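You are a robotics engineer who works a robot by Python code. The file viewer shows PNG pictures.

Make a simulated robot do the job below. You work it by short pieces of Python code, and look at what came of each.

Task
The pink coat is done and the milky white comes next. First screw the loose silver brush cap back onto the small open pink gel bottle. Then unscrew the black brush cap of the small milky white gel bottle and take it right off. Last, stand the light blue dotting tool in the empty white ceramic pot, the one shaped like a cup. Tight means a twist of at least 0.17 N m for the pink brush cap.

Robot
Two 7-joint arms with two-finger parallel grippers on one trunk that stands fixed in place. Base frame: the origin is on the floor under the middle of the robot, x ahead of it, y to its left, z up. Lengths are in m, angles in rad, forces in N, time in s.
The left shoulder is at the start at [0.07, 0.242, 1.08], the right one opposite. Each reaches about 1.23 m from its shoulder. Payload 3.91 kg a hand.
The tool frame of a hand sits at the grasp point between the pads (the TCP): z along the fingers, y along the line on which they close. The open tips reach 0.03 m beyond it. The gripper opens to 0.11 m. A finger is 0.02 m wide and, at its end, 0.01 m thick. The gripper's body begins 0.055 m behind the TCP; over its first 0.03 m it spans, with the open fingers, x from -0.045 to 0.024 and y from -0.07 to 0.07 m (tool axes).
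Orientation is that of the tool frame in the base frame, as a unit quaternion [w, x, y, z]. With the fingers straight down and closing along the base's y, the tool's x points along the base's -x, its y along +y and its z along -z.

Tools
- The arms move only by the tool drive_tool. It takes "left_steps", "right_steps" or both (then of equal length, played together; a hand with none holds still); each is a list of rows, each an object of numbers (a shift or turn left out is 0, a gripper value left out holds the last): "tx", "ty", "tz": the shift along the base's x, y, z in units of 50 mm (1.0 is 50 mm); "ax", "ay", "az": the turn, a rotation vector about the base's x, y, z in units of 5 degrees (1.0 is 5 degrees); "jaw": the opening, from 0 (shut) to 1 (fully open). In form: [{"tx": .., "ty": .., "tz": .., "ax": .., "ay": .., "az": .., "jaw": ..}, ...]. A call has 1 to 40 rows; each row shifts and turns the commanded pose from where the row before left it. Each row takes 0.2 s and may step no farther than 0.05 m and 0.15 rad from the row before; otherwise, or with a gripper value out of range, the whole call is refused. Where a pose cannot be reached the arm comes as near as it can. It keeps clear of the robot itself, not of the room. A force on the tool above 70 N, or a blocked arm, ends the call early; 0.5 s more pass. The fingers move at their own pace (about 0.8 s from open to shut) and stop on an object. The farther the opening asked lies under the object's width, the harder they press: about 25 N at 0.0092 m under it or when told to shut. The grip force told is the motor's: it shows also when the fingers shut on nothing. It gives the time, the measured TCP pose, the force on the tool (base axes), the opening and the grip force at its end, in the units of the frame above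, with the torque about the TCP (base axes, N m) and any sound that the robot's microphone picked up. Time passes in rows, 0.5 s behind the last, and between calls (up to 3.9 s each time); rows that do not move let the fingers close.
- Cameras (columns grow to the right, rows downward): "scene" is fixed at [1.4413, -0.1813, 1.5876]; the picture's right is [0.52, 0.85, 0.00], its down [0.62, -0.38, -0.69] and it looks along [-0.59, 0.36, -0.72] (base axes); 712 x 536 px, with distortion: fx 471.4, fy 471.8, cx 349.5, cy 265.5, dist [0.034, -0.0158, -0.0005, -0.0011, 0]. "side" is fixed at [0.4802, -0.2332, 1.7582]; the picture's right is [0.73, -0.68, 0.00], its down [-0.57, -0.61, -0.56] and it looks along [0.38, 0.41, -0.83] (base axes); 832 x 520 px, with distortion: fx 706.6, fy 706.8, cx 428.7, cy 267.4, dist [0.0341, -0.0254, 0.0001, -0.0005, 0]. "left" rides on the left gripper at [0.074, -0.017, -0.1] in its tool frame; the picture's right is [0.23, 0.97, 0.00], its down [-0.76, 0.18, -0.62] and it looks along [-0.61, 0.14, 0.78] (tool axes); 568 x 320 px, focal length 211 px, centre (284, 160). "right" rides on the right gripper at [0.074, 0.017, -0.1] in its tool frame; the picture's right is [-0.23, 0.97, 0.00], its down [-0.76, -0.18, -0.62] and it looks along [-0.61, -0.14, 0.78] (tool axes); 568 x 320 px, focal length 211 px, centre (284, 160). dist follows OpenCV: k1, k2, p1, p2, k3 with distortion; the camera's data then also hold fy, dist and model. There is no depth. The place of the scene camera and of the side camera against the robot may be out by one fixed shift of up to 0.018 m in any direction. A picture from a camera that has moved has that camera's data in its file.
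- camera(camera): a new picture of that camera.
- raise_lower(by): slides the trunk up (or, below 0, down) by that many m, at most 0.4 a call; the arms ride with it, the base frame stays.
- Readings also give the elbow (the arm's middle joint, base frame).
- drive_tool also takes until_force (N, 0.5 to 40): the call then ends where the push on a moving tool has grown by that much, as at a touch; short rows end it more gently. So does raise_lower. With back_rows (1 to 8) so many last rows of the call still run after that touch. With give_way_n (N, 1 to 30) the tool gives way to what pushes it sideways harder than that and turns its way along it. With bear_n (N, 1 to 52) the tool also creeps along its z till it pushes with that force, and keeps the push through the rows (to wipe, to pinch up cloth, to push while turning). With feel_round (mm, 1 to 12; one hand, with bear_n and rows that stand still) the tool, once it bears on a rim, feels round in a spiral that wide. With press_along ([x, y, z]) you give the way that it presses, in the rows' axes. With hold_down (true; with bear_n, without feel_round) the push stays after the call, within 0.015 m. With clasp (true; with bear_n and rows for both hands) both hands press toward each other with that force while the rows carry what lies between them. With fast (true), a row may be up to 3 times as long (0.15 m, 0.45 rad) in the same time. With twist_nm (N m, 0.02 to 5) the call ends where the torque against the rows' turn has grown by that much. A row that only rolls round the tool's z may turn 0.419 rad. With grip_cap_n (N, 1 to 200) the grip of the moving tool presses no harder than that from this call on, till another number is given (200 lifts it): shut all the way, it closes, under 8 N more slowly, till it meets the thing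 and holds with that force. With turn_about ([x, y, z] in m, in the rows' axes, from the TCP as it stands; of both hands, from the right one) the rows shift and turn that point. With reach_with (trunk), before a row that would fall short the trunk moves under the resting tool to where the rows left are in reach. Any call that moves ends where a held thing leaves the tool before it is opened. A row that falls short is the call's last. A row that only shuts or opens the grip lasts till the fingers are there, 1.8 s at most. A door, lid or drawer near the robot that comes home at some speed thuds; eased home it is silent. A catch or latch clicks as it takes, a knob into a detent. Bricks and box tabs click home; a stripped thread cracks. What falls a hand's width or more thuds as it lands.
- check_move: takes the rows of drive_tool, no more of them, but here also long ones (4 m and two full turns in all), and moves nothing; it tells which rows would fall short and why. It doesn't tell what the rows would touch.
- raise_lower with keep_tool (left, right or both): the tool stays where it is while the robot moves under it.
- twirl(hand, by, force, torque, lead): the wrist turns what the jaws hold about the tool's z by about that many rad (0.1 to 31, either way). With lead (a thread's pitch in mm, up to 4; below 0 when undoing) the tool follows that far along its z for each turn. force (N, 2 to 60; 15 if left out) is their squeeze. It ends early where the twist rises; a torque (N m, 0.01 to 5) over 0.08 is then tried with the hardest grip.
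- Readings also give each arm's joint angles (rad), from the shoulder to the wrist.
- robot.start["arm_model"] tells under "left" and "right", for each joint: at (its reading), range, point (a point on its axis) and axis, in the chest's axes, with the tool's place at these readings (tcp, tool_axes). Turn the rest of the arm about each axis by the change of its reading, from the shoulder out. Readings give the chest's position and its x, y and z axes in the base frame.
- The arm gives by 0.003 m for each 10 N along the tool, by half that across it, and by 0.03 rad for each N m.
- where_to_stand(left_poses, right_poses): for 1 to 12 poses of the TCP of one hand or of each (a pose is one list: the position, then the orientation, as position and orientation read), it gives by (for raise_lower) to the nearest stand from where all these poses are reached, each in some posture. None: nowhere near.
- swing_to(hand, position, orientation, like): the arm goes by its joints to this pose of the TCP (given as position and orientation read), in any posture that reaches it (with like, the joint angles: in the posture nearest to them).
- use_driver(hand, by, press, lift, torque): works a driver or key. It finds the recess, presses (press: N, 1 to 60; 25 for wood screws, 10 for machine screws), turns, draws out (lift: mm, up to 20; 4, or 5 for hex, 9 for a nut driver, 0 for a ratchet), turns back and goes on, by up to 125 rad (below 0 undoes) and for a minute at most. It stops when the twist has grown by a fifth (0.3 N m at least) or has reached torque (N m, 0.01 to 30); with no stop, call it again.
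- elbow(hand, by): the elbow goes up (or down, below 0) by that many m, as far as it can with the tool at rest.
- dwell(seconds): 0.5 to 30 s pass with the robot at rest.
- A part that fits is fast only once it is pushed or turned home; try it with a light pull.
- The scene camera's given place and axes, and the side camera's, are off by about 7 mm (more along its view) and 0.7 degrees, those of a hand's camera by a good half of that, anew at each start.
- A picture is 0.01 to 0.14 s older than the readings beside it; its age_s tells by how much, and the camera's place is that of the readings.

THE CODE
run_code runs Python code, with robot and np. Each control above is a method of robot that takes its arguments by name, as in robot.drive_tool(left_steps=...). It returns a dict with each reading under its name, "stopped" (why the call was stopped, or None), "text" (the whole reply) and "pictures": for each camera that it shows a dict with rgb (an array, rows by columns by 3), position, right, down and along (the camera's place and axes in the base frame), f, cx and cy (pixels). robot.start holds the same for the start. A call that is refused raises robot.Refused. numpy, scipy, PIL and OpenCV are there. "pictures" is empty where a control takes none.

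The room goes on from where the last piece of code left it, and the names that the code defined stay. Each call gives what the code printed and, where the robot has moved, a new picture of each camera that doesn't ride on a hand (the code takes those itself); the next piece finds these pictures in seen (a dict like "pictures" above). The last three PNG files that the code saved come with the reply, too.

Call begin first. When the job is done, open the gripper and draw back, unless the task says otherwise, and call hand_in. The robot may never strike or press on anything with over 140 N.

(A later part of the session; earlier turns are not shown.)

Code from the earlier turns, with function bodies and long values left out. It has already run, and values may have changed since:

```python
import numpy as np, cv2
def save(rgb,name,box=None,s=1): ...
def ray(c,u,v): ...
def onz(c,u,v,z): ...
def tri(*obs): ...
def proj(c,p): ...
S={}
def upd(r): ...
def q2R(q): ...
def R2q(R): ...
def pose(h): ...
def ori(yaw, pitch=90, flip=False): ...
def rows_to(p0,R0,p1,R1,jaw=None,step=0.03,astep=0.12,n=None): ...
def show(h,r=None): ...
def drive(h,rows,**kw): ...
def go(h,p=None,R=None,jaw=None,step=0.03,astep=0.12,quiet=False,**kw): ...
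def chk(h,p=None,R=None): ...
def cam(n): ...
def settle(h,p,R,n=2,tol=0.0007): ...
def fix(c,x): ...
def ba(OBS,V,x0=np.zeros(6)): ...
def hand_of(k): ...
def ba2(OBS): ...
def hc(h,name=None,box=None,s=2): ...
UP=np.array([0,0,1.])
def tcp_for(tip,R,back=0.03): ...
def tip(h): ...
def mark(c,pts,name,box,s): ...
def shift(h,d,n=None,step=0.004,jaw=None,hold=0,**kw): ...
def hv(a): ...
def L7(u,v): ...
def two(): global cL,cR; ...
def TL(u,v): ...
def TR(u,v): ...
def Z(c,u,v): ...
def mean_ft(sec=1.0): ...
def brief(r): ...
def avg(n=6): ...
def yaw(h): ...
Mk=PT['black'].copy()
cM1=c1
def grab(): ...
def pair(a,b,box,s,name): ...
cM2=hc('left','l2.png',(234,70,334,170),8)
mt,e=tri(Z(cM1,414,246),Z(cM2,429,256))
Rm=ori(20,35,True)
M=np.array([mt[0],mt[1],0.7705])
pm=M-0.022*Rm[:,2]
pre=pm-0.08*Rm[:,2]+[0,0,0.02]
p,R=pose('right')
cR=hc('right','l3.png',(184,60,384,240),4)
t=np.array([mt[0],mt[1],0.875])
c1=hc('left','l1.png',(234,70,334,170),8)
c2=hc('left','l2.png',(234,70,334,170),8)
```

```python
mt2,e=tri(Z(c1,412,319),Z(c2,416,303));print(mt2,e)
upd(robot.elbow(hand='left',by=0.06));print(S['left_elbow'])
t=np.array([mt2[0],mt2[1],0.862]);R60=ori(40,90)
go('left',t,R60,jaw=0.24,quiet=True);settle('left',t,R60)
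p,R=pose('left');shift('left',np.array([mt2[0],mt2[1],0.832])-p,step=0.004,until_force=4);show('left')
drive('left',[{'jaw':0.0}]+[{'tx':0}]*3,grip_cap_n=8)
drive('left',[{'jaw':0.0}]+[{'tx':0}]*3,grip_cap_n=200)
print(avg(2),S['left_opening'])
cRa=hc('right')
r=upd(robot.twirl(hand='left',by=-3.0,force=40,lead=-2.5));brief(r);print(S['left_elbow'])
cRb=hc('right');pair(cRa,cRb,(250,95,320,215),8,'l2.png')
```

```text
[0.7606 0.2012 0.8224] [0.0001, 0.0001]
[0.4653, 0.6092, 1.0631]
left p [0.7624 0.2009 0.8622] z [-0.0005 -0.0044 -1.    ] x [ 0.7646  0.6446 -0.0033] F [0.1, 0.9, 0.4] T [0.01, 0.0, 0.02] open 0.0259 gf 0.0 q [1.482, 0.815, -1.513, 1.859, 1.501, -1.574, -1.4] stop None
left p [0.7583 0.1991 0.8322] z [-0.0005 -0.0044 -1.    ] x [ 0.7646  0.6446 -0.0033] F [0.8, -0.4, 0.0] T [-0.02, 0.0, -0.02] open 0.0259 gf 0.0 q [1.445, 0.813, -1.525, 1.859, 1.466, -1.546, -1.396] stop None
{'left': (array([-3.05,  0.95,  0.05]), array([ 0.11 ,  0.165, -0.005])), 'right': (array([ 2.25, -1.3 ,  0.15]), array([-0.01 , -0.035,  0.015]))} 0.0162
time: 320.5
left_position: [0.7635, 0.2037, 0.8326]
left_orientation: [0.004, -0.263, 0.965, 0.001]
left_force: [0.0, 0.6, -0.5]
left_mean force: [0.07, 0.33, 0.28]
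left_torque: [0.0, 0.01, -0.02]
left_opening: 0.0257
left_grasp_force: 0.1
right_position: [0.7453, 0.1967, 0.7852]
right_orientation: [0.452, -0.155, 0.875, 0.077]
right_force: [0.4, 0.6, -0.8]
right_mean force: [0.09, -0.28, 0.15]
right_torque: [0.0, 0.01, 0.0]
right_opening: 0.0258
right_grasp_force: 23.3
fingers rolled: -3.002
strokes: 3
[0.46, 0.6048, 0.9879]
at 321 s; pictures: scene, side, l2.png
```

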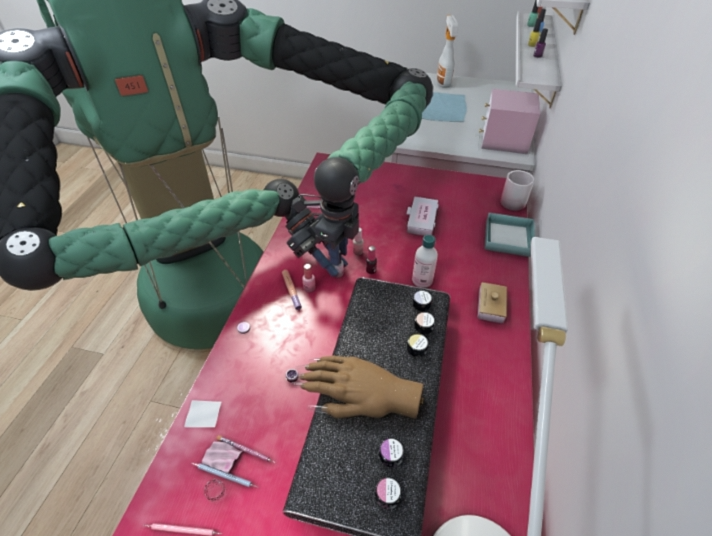

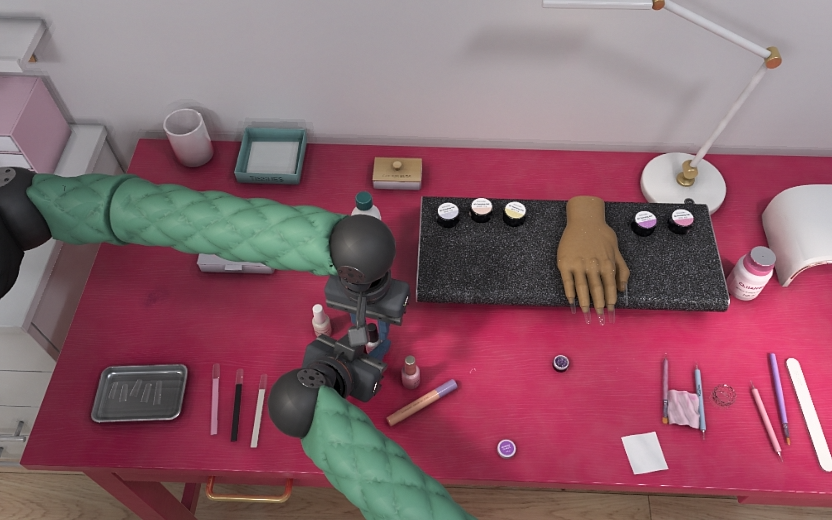

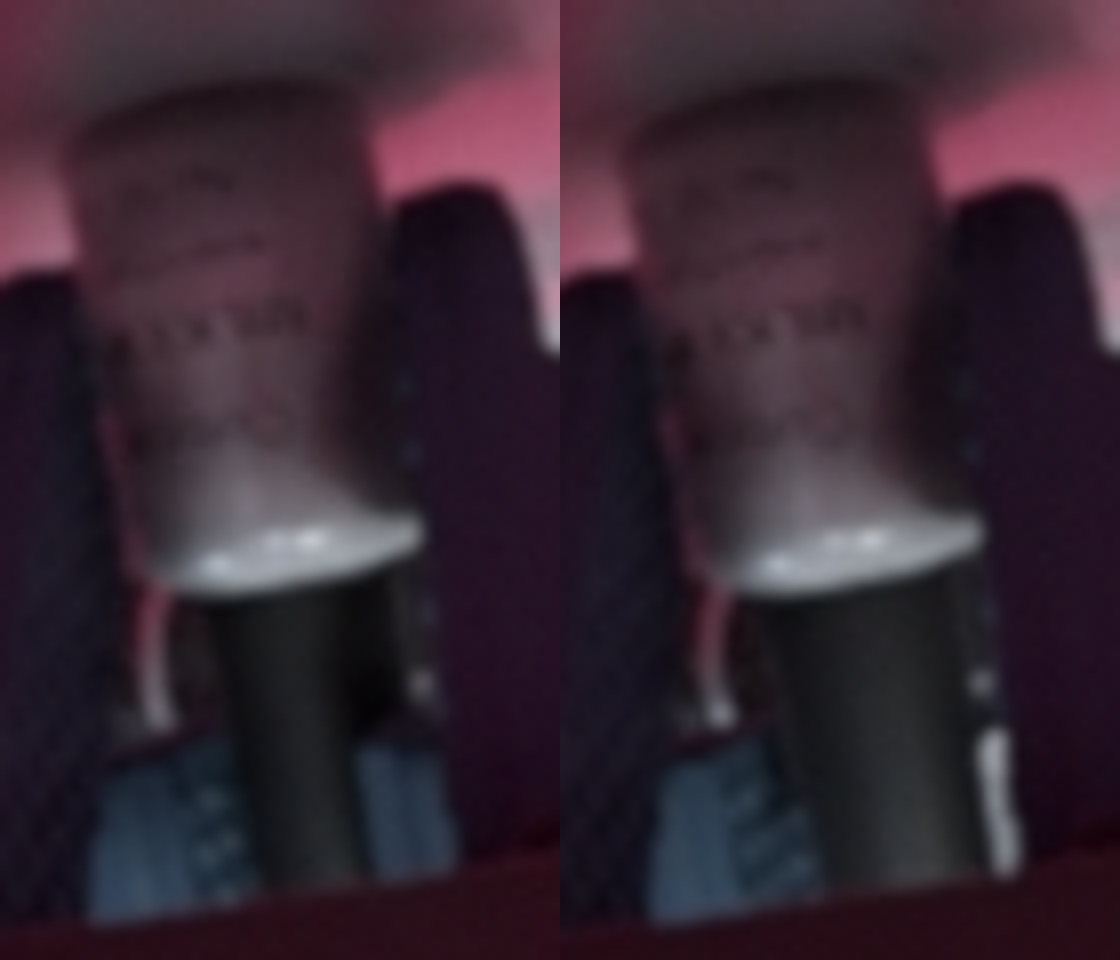

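```python
upd(robot.elbow(hand='left',by=0.07))
t=np.array([mt2[0],mt2[1],0.8335]);R60=ori(60,90)
go('left',t,R60,quiet=True);settle('left',t,R60,n=3)
drive('left',[{'jaw':0.0}]+[{'tx':0}]*3,grip_cap_n=8)
drive('left',[{'jaw':0.0}]+[{'tx':0}]*3,grip_cap_n=200)
print(avg(2),S['left_opening'])
for i in range(14):
    r=drive('left',[{'az':0.6}])
    ex=[l for l in r['text'].split('\n') if not l.startswith(('left','right','time','trunk','chest'))]
    print(i,round(yaw('left'),1),S['left_torque'][2],S['right_torque'][2],S['left_opening'],S['left_force'],S['left_position'],ex)
```

```text
left p [0.7607 0.201  0.8331] z [ 0.002  -0.0035 -1.    ] x [ 0.4976  0.8674 -0.002 ] F [-0.7, 0.1, -0.4] T [-0.01, 0.0, -0.02] open 0.0257 gf 0.2 q [1.51, 0.817, -1.609, 1.859, 1.496, -1.494, -1.047] stop None
{'left': (array([-0.55,  2.35,  2.55]), array([ 0.08, -0.03, -0.01])), 'right': (array([ 0.7 , -1.5 , -0.35]), array([ 0.08,  0.06, -0.05]))} 0.0159
0 63.1 -0.1 0.1 0.0161 [-0.8, 1.0, 2.9] [0.7604, 0.2014, 0.833] []
1 65.8 -0.11 0.03 0.016 [-1.7, 1.8, 2.1] [0.7604, 0.2012, 0.833] []
2 69.1 -0.05 0.08 0.0157 [-0.8, 0.7, 0.5] [0.7605, 0.2017, 0.833] []
3 72.0 -0.04 0.04 0.0155 [-1.3, 0.6, 1.8] [0.7606, 0.2016, 0.833] []
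4 74.9 -0.04 0.06 0.0155 [-1.8, 0.8, 2.9] [0.7605, 0.2016, 0.8329] []
5 77.8 -0.18 0.16 0.0155 [-0.6, 1.2, 2.0] [0.7606, 0.2017, 0.8329] []
6 80.7 -0.22 0.21 0.0153 [-2.0, 1.2, 2.8] [0.7608, 0.2015, 0.8329] []
7 83.7 -0.28 0.21 0.0158 [-1.0, 0.4, 1.4] [0.7604, 0.2009, 0.8337] []
8 86.5 -0.25 0.23 0.0161 [-2.2, 1.1, 0.8] [0.7601, 0.2012, 0.8338] []
9 89.4 -0.22 0.22 0.0162 [-1.8, -0.4, 0.4] [0.76, 0.2007, 0.8338] []
10 92.7 -0.23 0.17 0.016 [-0.5, 1.5, -0.6] [0.761, 0.2005, 0.834] []
11 95.8 -0.2 0.19 0.0161 [-1.0, 0.2, 0.1] [0.7612, 0.2005, 0.8341] []
12 99.0 -0.22 0.16 0.0161 [-1.0, -0.1, -0.2] [0.7614, 0.2006, 0.8341] []
13 101.6 -0.17 0.14 0.0161 [0.4, -0.5, -0.2] [0.7595, 0.2017, 0.8341] []
at 338 s; pictures: scene, side
```

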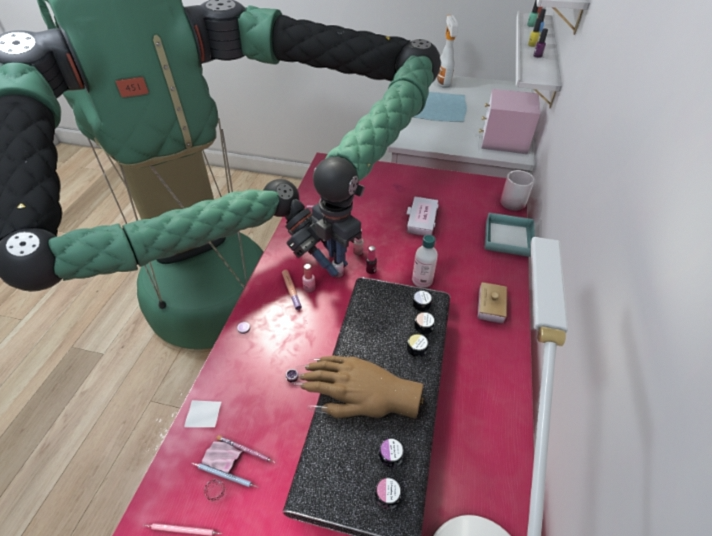

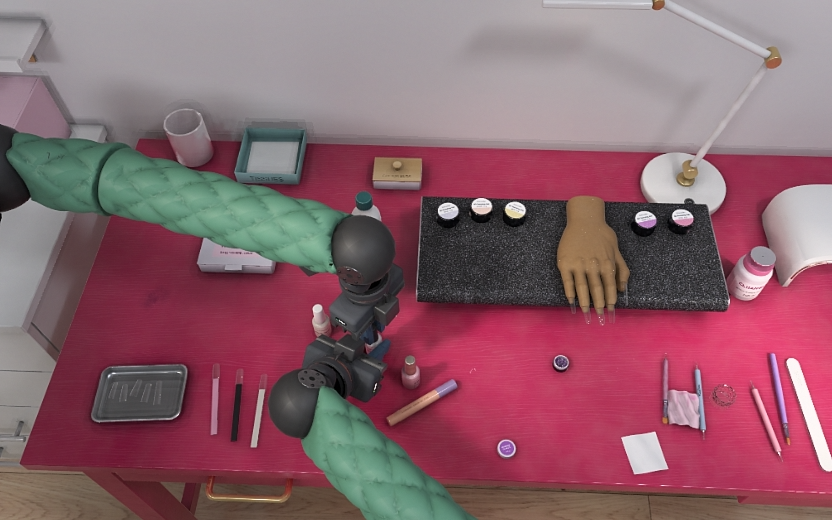

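```python
for i in range(16):
    r=drive('left',[{'az':0.8,'tz':0.0006}])
    ex=[l for l in r['text'].split('\n') if not l.startswith(('left','right','time','trunk','chest'))]
    print(i,round(yaw('left'),1),S['left_torque'][2],S['right_torque'][2],S['left_opening'],S['right_opening'],S['left_force'],S['left_position'],ex)
cRb=hc('right');pair(cRa,cRb,(250,95,320,215),8,'l2.png')
```

```text
0 105.7 -0.15 0.1 0.016 0.0258 [0.8, -0.5, 0.5] [0.7607, 0.2006, 0.8333] []
1 110.0 -0.08 0.12 0.0162 0.0258 [0.2, -0.4, 0.7] [0.7606, 0.2015, 0.8336] []
2 114.1 -0.12 0.1 0.0157 0.0258 [0.0, -0.4, 0.2] [0.7605, 0.2016, 0.8336] []
3 118.2 -0.08 0.08 0.0157 0.0258 [-1.8, -0.2, 1.7] [0.7609, 0.2015, 0.8334] []
4 121.9 -0.15 0.13 0.0152 0.0258 [-1.6, 0.5, 0.6] [0.761, 0.2016, 0.8335] []
5 125.5 -0.21 0.25 0.0151 0.0258 [-2.3, 0.1, 0.1] [0.7621, 0.2012, 0.8335] []
6 129.8 -0.23 0.25 0.0156 0.0258 [-1.4, -0.5, 0.4] [0.7614, 0.2008, 0.8336] []
7 133.7 -0.2 0.25 0.016 0.0258 [-1.8, -0.9, 2.1] [0.7616, 0.2005, 0.8335] []
8 137.7 -0.23 0.26 0.016 0.0258 [-1.7, -0.3, 2.6] [0.7619, 0.2006, 0.8334] []
9 141.6 -0.22 0.24 0.0163 0.0258 [-2.0, -0.1, 0.5] [0.7624, 0.2009, 0.8337] []
10 145.9 -0.16 0.17 0.0161 0.0258 [-0.8, -0.6, -0.1] [0.7599, 0.202, 0.8343] []
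11 149.7 -0.17 0.19 0.0161 0.0258 [-1.4, 0.1, 0.2] [0.7601, 0.202, 0.8343] []
12 153.7 -0.12 0.06 0.0163 0.0258 [-0.6, 0.8, 0.6] [0.7596, 0.2015, 0.8343] []
13 157.9 -0.08 0.1 0.0159 0.0258 [-1.1, 0.6, 0.5] [0.7598, 0.2017, 0.8345] []
14 162.2 -0.05 0.02 0.0152 0.0258 [-1.4, 0.0, 0.4] [0.7603, 0.2019, 0.8343] []
15 166.1 -0.11 0.07 0.0154 0.0258 [0.8, 0.4, -1.2] [0.76, 0.2016, 0.8347] []
at 348 s; pictures: scene, side, l2.png
```

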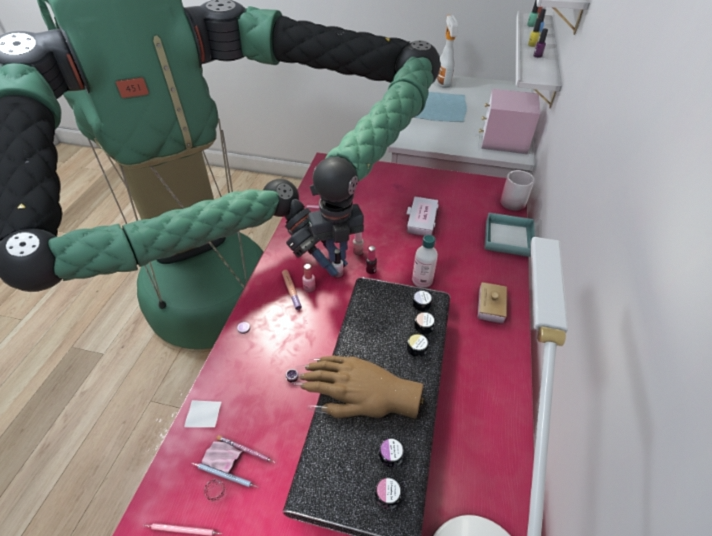

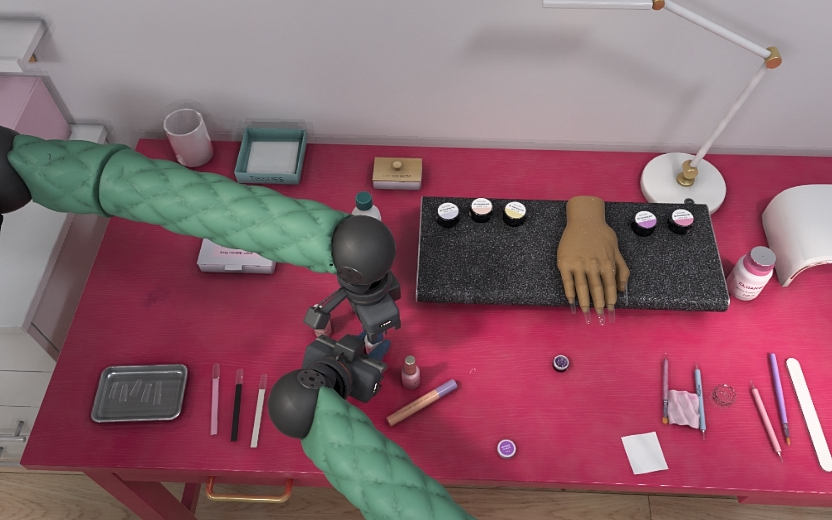

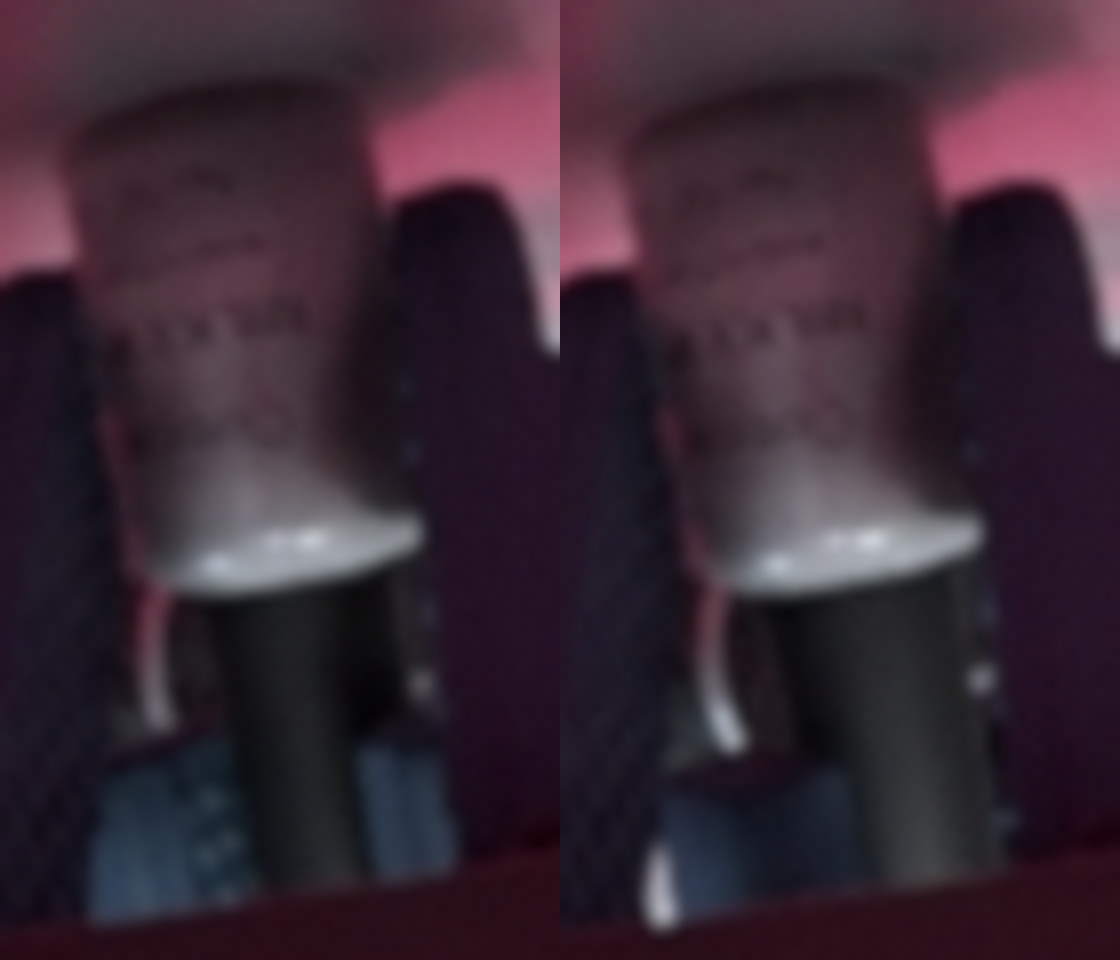

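```python
drive('left',[{'jaw':0.23},{'tx':0},{'tx':0}])
drive('right',[{'jaw':0.30},{'tx':0},{'tx':0}])
shift('right',[0,0,-0.0045],step=0.001,until_force=3);show('right')
drive('right',[{'jaw':0.0}]+[{'tx':0}]*3,grip_cap_n=6)
drive('right',[{'jaw':0.0}]+[{'tx':0}]*4,grip_cap_n=200);show('right')
Rg=ori(31,90);t=np.array([0.7606,0.2013,0.834])
go('left',t,Rg,astep=0.14,quiet=True);settle('left',t,Rg,n=3)
p,R=pose('left');shift('left',np.array([t[0],t[1],0.8225])-p,step=0.002,until_force=3);show('left')
print(S['left_elbow'])
cR=hc('right','l2.png',(234,95,334,215),8);cL=hc('left','l1.png',(234,70,334,170),8)
```

```text
right p [0.7443 0.1962 0.7799] z [ 0.7679  0.2758 -0.5782] x [-0.5414 -0.203  -0.8159] F [0.0, -0.1, -0.3] T [0.02, -0.02, 0.02] open 0.0327 gf 0.0 q [1.307, 0.279, -1.658, 1.881, -2.82, 1.292, -1.688] stop None
right p [0.7447 0.198  0.7817] z [ 0.766   0.2782 -0.5795] x [-0.5424 -0.2041 -0.815 ] F [-0.6, 0.0, 0.5] T [-0.01, 0.06, -0.07] open 0.0255 gf 22.8 q [1.307, 0.279, -1.658, 1.881, -2.819, 1.292, -1.688] stop None
left p [0.7596 0.2004 0.8349] z [ 0.0003  0.0063 -1.    ] x [0.8595 0.5112 0.0035] F [0.3, 0.0, -0.3] T [-0.03, 0.02, 0.0] open 0.025 gf 0.1 q [1.552, 0.813, -1.632, 1.862, 1.522, -1.503, -1.555] stop None
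left p [0.7609 0.1995 0.8218] z [ 0.0003  0.0063 -1.    ] x [0.8595 0.5112 0.0035] F [0.0, 0.4, 0.1] T [0.0, -0.03, 0.02] open 0.025 gf 0.0 q [1.536, 0.81, -1.635, 1.854, 1.51, -1.491, -1.559] stop None
[0.4681, 0.6082, 1.0636]
at 361 s; pictures: scene, side, l2.png, l1.png
```

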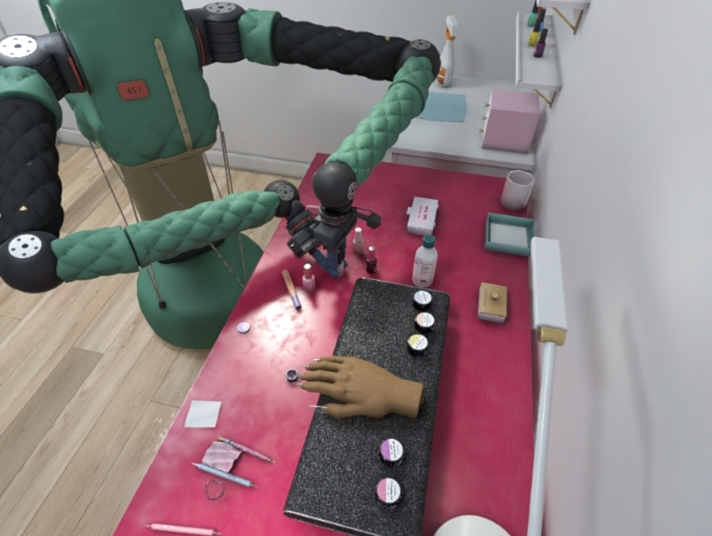

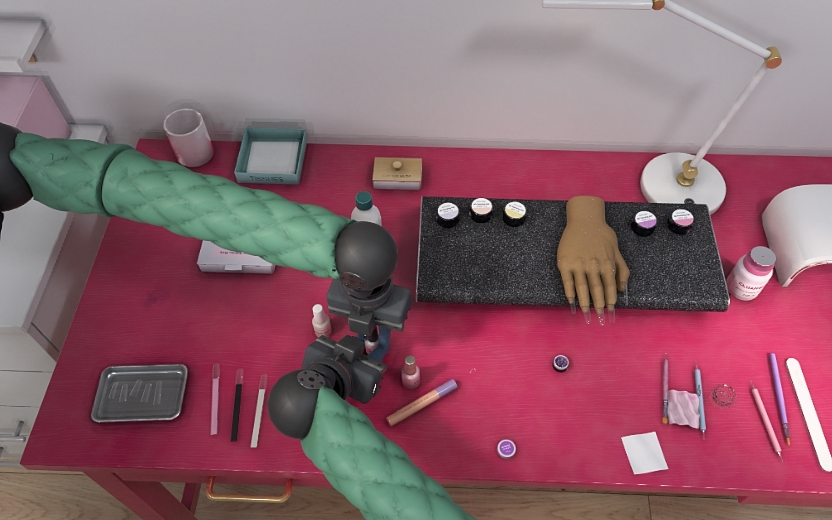

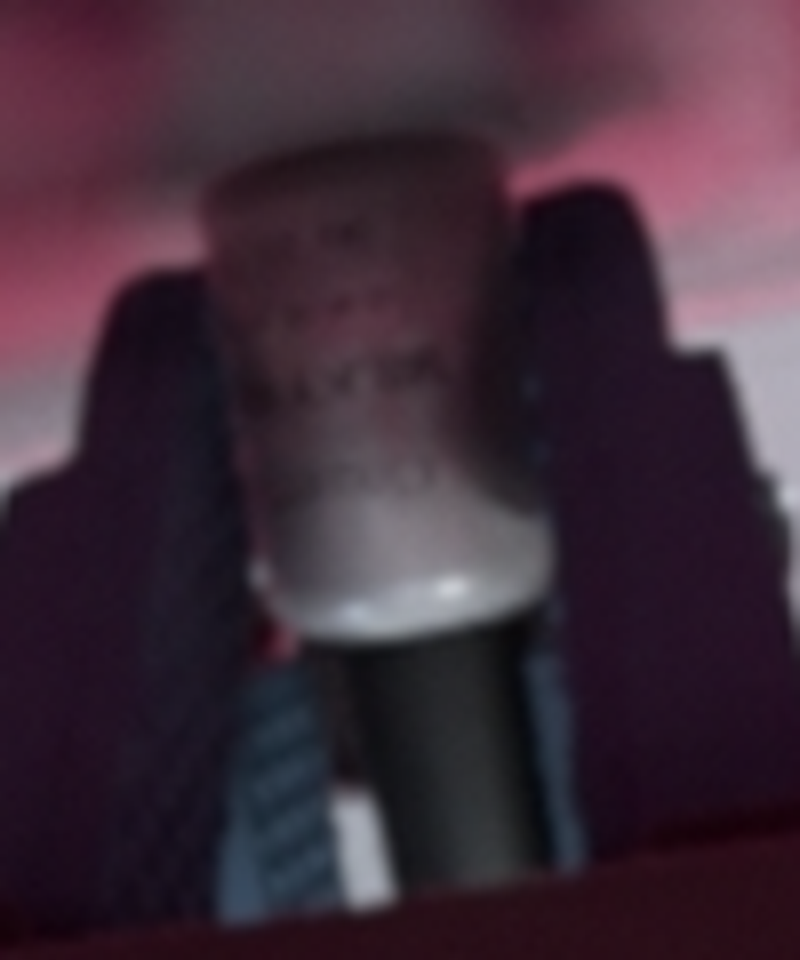

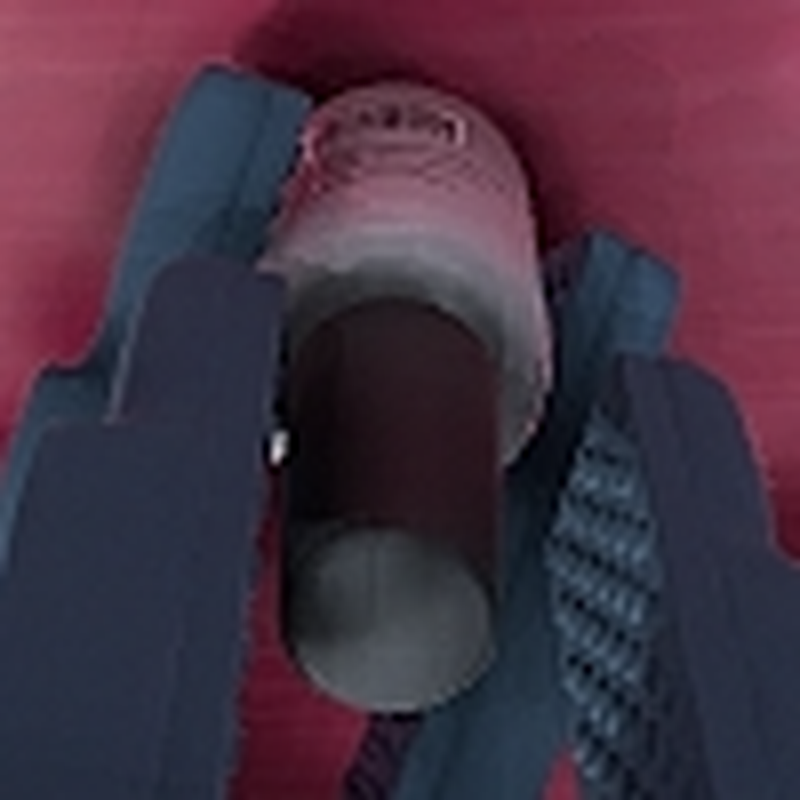

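```python
q=onz(*Z(cL,387,618),0.8224);p,R=pose('left');print(q,R.T@(q-p))
d=q-p;d[2]=0.0005
shift('left',d,hold=2);show('left')
drive('left',[{'jaw':0.0}]+[{'tx':0}]*3,grip_cap_n=8)
drive('left',[{'jaw':0.0}]+[{'tx':0}]*3,grip_cap_n=200)
print(avg(2),S['left_opening'],S['left_position'])
def log(i,r):
    ex=[l for l in r['text'].split('\n') if not l.startswith(('left','right','time','trunk','chest'))]
    print(i,round(yaw('left'),1),S['left_torque'][2],S['right_torque'][2],S['left_opening'],S['right_opening'],S['left_force'],S['left_position'],ex)
for i in range(9):
    log(i,drive('left',[{'az':0.5}]))
```

```text
[0.7595 0.2025 0.8224] [ 0.0003 -0.0033 -0.0006]
left p [0.7601 0.2023 0.8234] z [ 0.0003  0.0063 -1.    ] x [0.8595 0.5112 0.0035] F [-0.5, 1.0, -0.3] T [-0.02, -0.02, 0.0] open 0.025 gf 0.1 q [1.536, 0.815, -1.635, 1.857, 1.51, -1.492, -1.56] stop None
{'left': (array([ 2.2 , -2.3 , -0.35]), array([-0.015, -0.02 ,  0.01 ])), 'right': (array([-1.85,  2.6 ,  0.05]), array([-0.095, -0.005,  0.06 ]))} 0.0162 [0.7591, 0.203, 0.8235]
0 32.6 -0.27 0.27 0.0163 0.0255 [0.1, -1.9, 0.2] [0.7596, 0.2028, 0.8234] []
1 35.3 -0.33 0.37 0.0168 0.0255 [1.2, -0.3, -0.3] [0.7596, 0.2019, 0.8236] []
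2 37.7 -0.28 0.31 0.0165 0.0255 [0.9, -1.5, -0.1] [0.7594, 0.2021, 0.8235] []
3 40.2 -0.32 0.34 0.0167 0.0255 [0.9, -0.5, -0.5] [0.7599, 0.202, 0.8235] []
4 42.9 -0.26 0.32 0.0171 0.0255 [1.4, -2.7, -0.1] [0.7595, 0.2022, 0.8236] []
5 45.5 -0.17 0.26 0.0168 0.0255 [1.8, -3.3, -2.5] [0.7593, 0.2017, 0.8247] []
6 47.6 -0.22 0.3 0.0173 0.0255 [1.5, -3.7, -1.8] [0.7593, 0.2021, 0.8243] []
7 50.4 -0.18 0.27 0.0174 0.0255 [1.8, -2.8, -3.4] [0.7607, 0.203, 0.8234] []
8 52.8 -0.22 0.29 0.0174 0.0255 [1.9, -2.1, -1.3] [0.7606, 0.203, 0.823] []
at 370 s; pictures: scene, side
```

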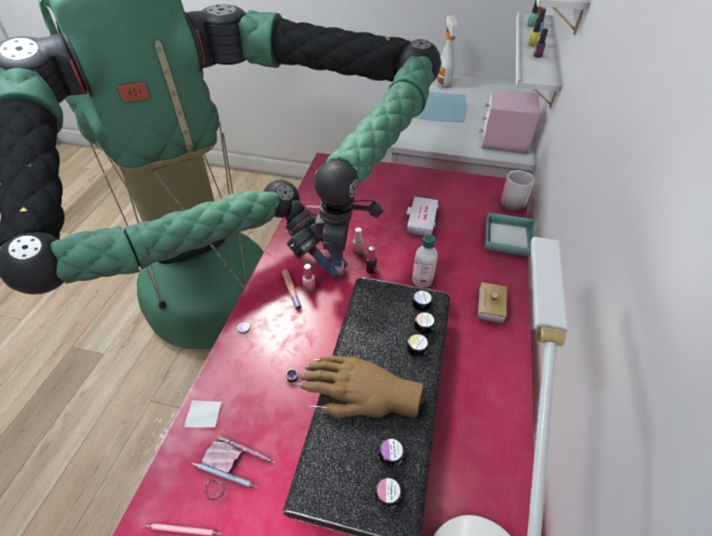

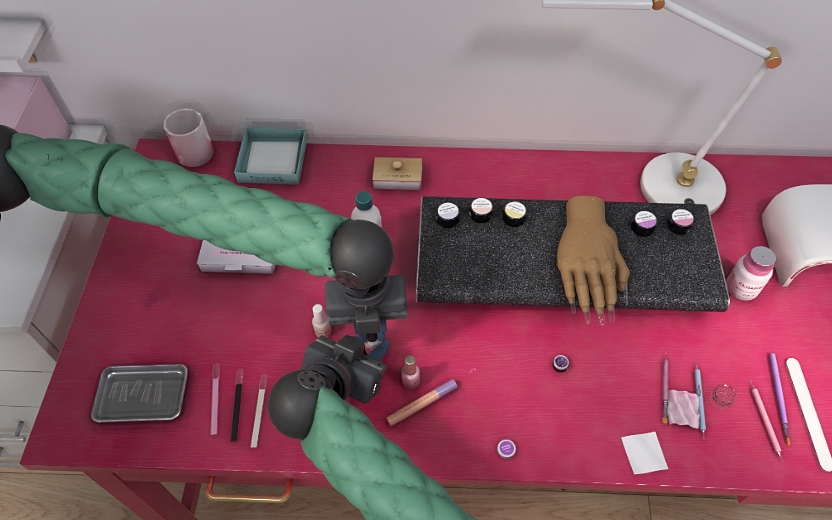

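```python
Cc=np.array([0.7598,0.2023,0.8228])
def regrip(y,z=0.8228):
    drive('left',[{'jaw':0.22},{'tx':0},{'tx':0}])
    t=np.array([Cc[0],Cc[1],z]);Rg=ori(y,90)
    go('left',t,Rg,astep=0.1,quiet=True);settle('left',t,Rg,n=3,tol=0.0006)
    drive('left',[{'jaw':0.0}]+[{'tx':0}]*3,grip_cap_n=200)
    print(avg(2),S['left_opening'],S['left_position'],round(yaw('left'),1))
regrip(-15)
log('fast',drive('left',[{'az':4.7},{'az':4.7}]))
for i in range(3): log(i,drive('left',[{'az':0.5}]))
```

```text
left p [0.7598 0.2027 0.8228] z [ 0.003   0.0077 -1.    ] x [ 0.9667 -0.2558  0.001 ] F [7.3, 0.0, 4.3] T [-0.08, -0.17, 0.14] open 0.0242 gf 0.0 q [1.569, 0.815, -1.662, 1.861, 1.525, -1.484, -2.351] stop None
{'left': (array([ 7.  , -1.15,  7.15]), array([-0.095, -0.17 ,  0.075])), 'right': (array([-6.75,  0.15, -3.25]), array([ 0.095, -0.055, -0.04 ]))} 0.0161 [0.7593, 0.2018, 0.8236] -14.9
fast 31.5 -0.14 0.15 0.0163 0.0255 [0.0, -2.5, 6.3] [0.7583, 0.2016, 0.8217] []
0 33.7 -0.28 0.3 0.0163 0.0255 [-0.4, -1.9, 4.0] [0.7584, 0.2015, 0.8217] []
1 36.0 -0.33 0.37 0.0163 0.0255 [1.4, -2.2, 3.6] [0.7588, 0.2014, 0.8217] []
2 38.3 -0.34 0.38 0.0164 0.0255 [1.0, -1.9, 5.3] [0.7583, 0.2015, 0.8216] []
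at 381 s; pictures: scene, side
```

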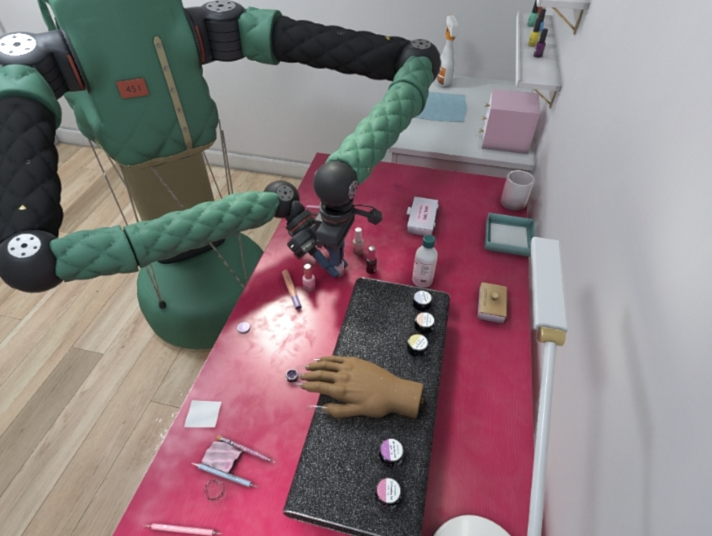

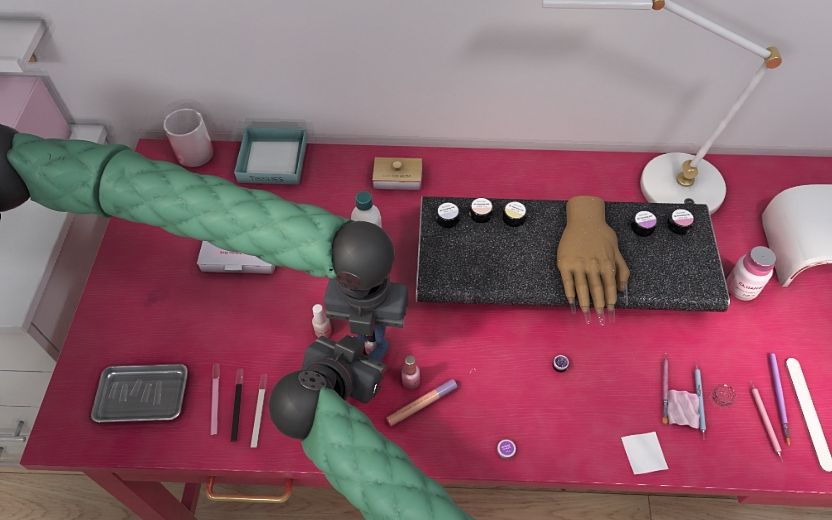

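```python
for i in range(6): log(i,drive('left',[{'az':0.5}]))
cR=hc('right','l2.png',(234,95,334,215),8);cL=hc('left','l1.png',(234,70,334,170),8)
```

```text
0 40.7 -0.42 0.46 0.0164 0.0254 [2.2, -4.0, 4.4] [0.7577, 0.2015, 0.8217] []
1 43.3 -0.35 0.43 0.0164 0.0254 [1.5, -3.6, 5.1] [0.7586, 0.2015, 0.8222] []
2 45.9 -0.29 0.3 0.0164 0.0255 [2.2, -4.1, 5.6] [0.7587, 0.202, 0.8222] []
3 48.8 -0.24 0.32 0.0164 0.0255 [4.6, -4.2, 3.4] [0.7582, 0.2018, 0.8225] []
4 51.2 -0.19 0.29 0.0164 0.0255 [3.8, -5.7, 5.8] [0.7585, 0.2018, 0.8223] []
5 53.7 -0.17 0.25 0.0164 0.0255 [2.8, -4.3, 4.1] [0.7583, 0.2013, 0.8226] []
at 384 s; pictures: scene, side, l2.png, l1.png
```

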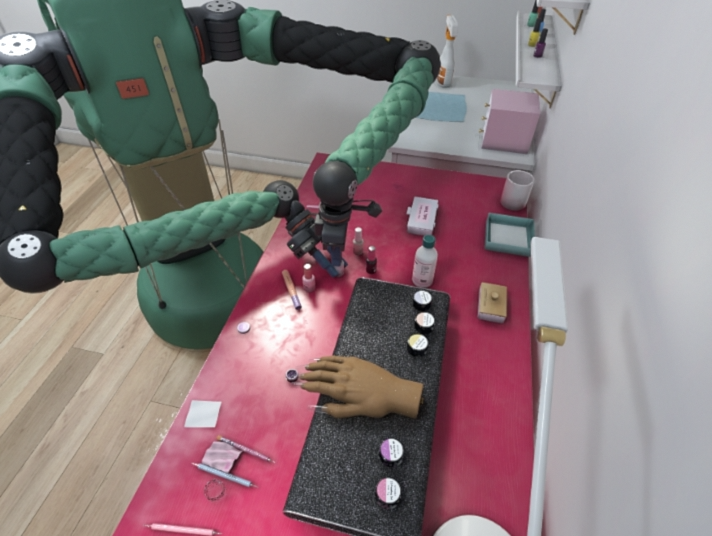

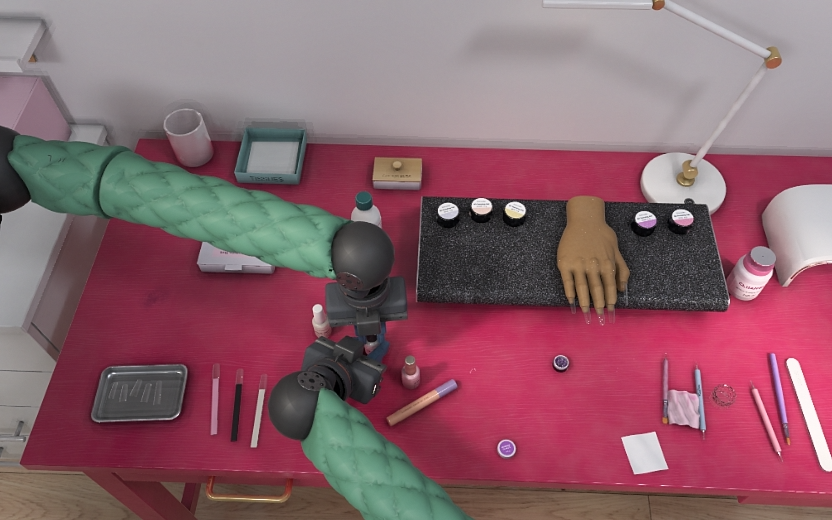

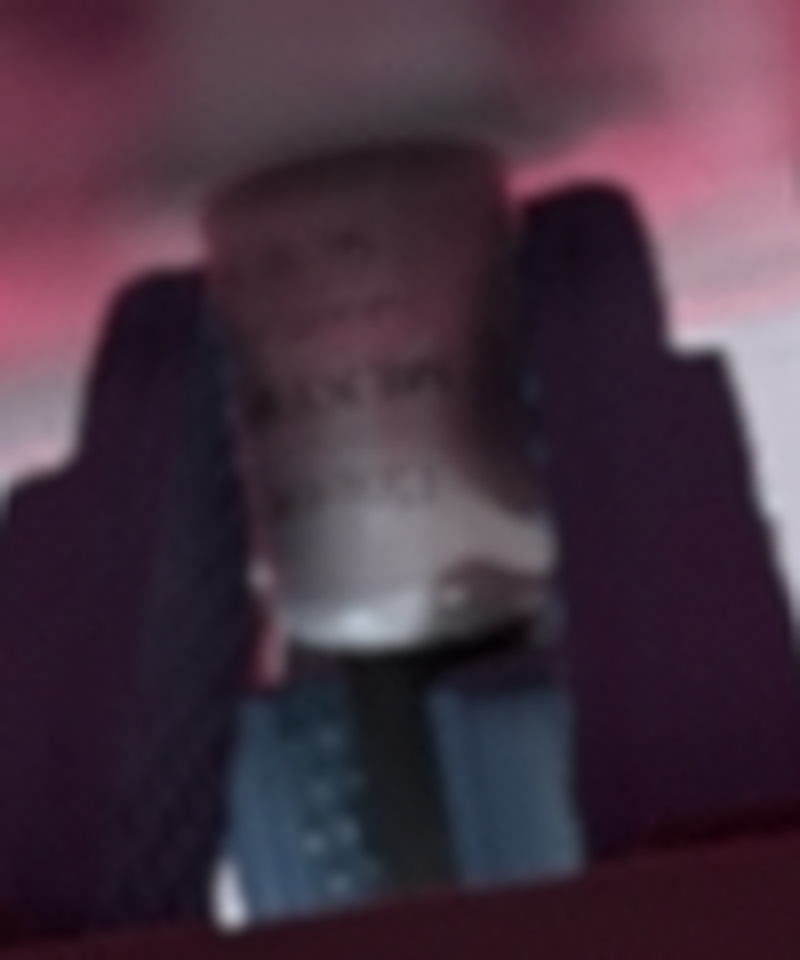

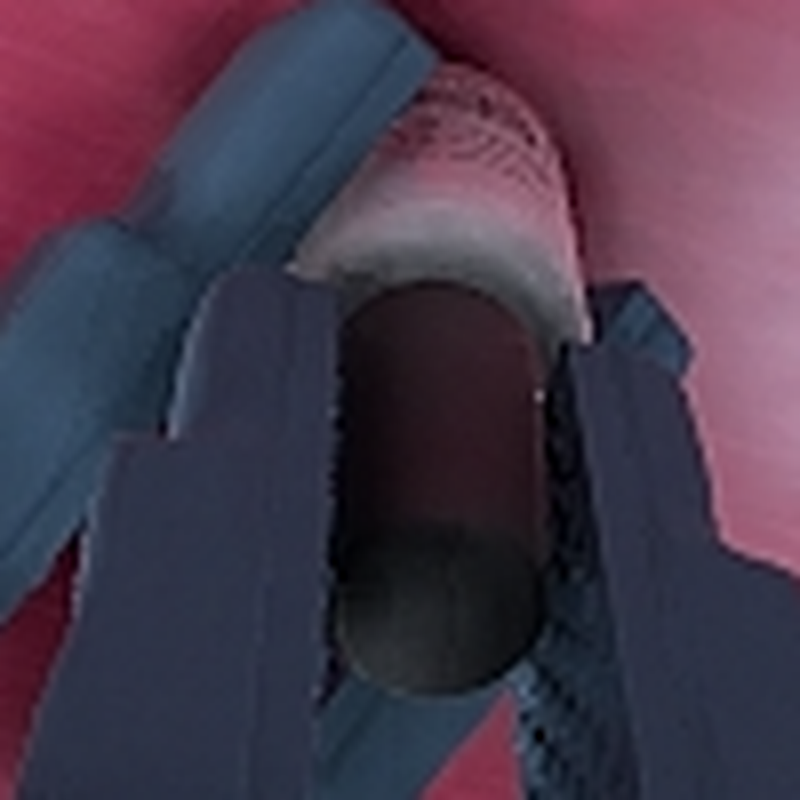

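```python
shift('left',[0.0007,-0.001,0.0012],hold=1)
for i in range(7):
    log(i,drive('left',[{'az':0.7,'tz':0.002}]))
    if np.linalg.norm(S['left_force'])>12: break
```

```text
0 57.5 -0.06 0.14 0.0164 0.0255 [2.2, -4.0, 1.9] [0.7588, 0.2002, 0.8233] []
1 61.1 -0.05 0.11 0.0164 0.0255 [2.4, -4.6, 1.2] [0.7577, 0.2021, 0.8234] []
2 64.3 -0.04 0.08 0.0164 0.0255 [3.4, -3.5, 1.5] [0.7575, 0.2019, 0.8233] []
3 68.1 -0.01 0.12 0.0164 0.0255 [2.1, -4.4, 1.2] [0.7582, 0.2017, 0.8232] []
4 71.5 -0.04 0.14 0.0164 0.0255 [2.5, -4.9, 2.1] [0.7578, 0.2019, 0.8234] []
5 75.2 -0.04 0.11 0.0164 0.0255 [3.7, -4.4, 0.9] [0.7576, 0.2018, 0.8235] []
6 78.6 -0.03 0.11 0.0164 0.0255 [2.2, -4.7, 1.4] [0.7581, 0.202, 0.8235] []
at 389 s; pictures: scene, side
```

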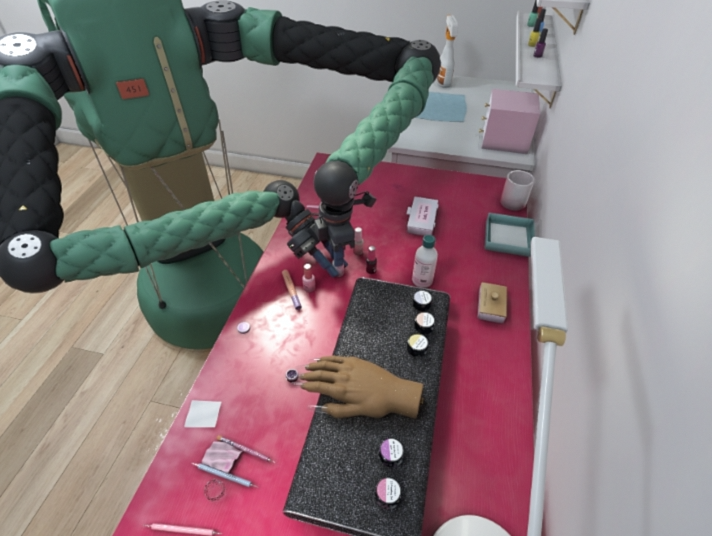

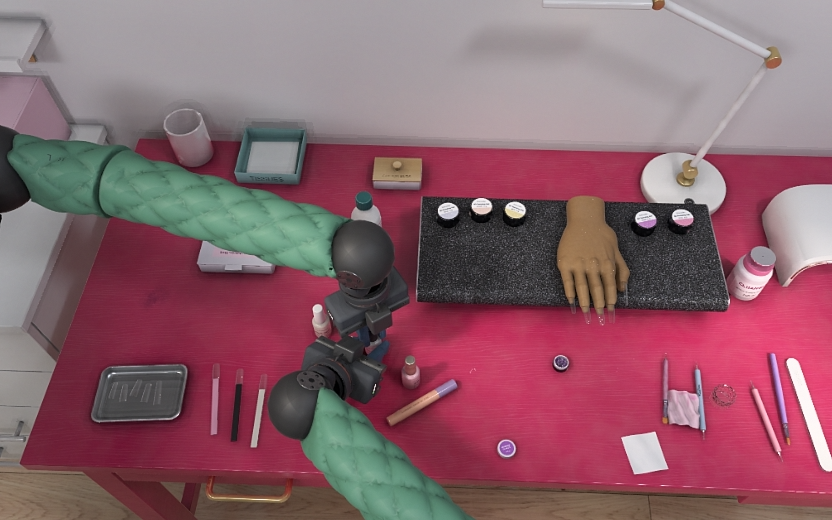

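```python
drive('left',[{'jaw':0.23},{'tx':0},{'tx':0}])
shift('left',[0,0,0.009],step=0.003,hold=2);show('left');show('right')
cL=hc('left','l1.png',(234,70,334,170),8)
```

```text
left p [0.7586 0.2022 0.8308] z [-0.0074 -0.0035 -1.    ] x [ 0.1914  0.9815 -0.0049] F [-0.2, -0.9, 0.6] T [0.0, 0.0, 0.03] open 0.0254 gf 0.0 q [1.524, 0.819, -1.609, 1.857, 1.52, -1.506, -0.723] stop None
right p [0.7447 0.197  0.781 ] z [ 0.766   0.2791 -0.5791] x [-0.543  -0.2015 -0.8152] F [0.6, -0.2, -0.8] T [0.02, -0.01, -0.02] open 0.0255 gf 23.3 q [1.307, 0.281, -1.656, 1.883, -2.82, 1.29, -1.689] stop None
at 392 s; pictures: scene, side, l1.png
```

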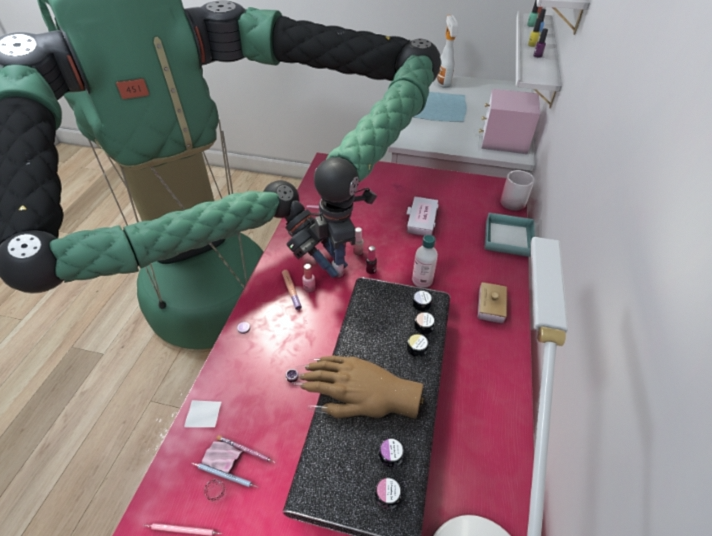

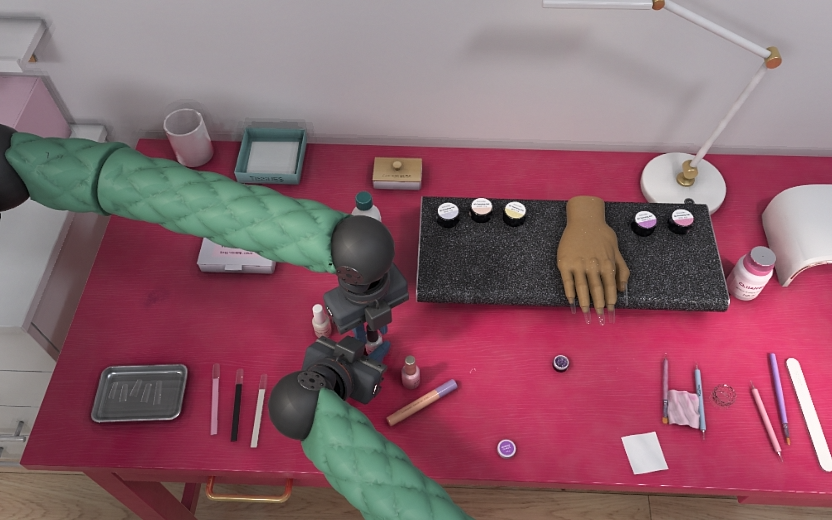

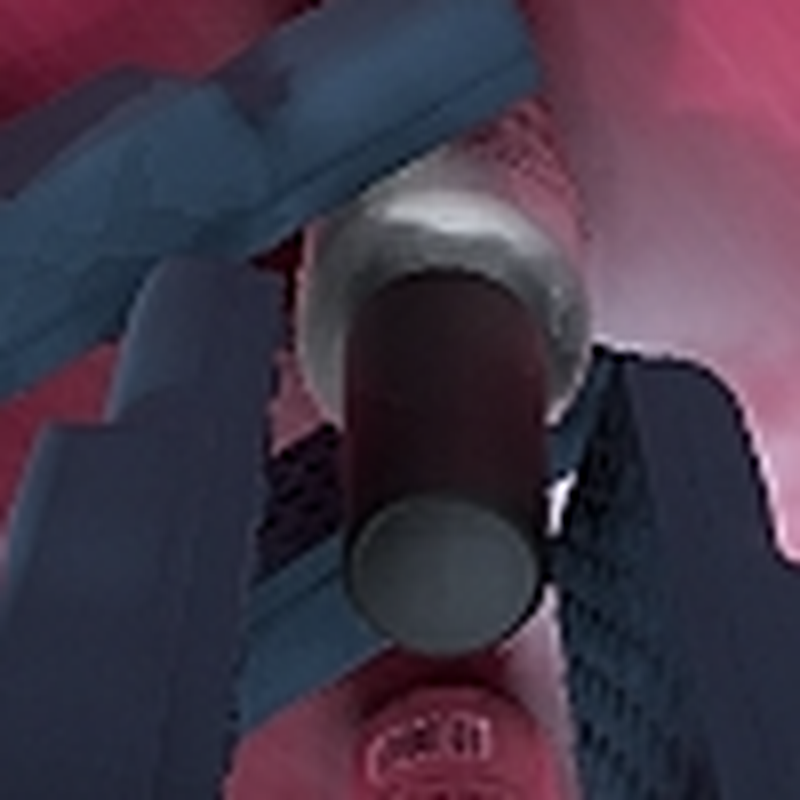

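```python
q=onz(*Z(cL,446,574),0.8228);p,R=pose('left');print(q,R.T@(q-p))
d=q-p;d[2]=0.0005
shift('left',d,hold=2);show('left')
r=upd(robot.twirl(hand='left',by=-6.0,force=15,lead=-2.7));brief(r);print(S['left_elbow'])
cR=hc('right','l2.png',(234,95,334,215),8);cL=hc('left','l1.png',(234,70,334,170),8)
```

```text
[0.7608 0.2011 0.8228] [-0.0006  0.0024  0.008 ]
left p [0.7597 0.2017 0.8317] z [-0.0103 -0.0033 -0.9999] x [ 0.1914  0.9815 -0.0052] F [0.2, 0.1, 0.0] T [0.0, -0.01, 0.01] open 0.0254 gf 0.1 q [1.524, 0.815, -1.609, 1.852, 1.52, -1.506, -0.724] stop None
time: 414.8
left_position: [0.7607, 0.2025, 0.8367]
left_orientation: [-0.007, -0.521, 0.854, 0.0]
left_force: [-0.1, -0.8, -0.5]
left_mean force: [-0.45, 0.33, -0.33]
left_torque: [0.02, 0.03, -0.03]
left_opening: 0.0262
left_grasp_force: 0.1
right_position: [0.7454, 0.1965, 0.7803]
right_orientation: [0.452, -0.156, 0.875, 0.079]
right_force: [-0.8, -0.3, -0.9]
right_mean force: [0.2, -0.39, -0.31]
right_torque: [0.03, -0.01, -0.01]
right_opening: 0.0254
right_grasp_force: 22.9
fingers rolled: -6.004
strokes: 3
[0.4566, 0.6007, 0.9645]
at 415 s; pictures: scene, side, l2.png, l1.png
```

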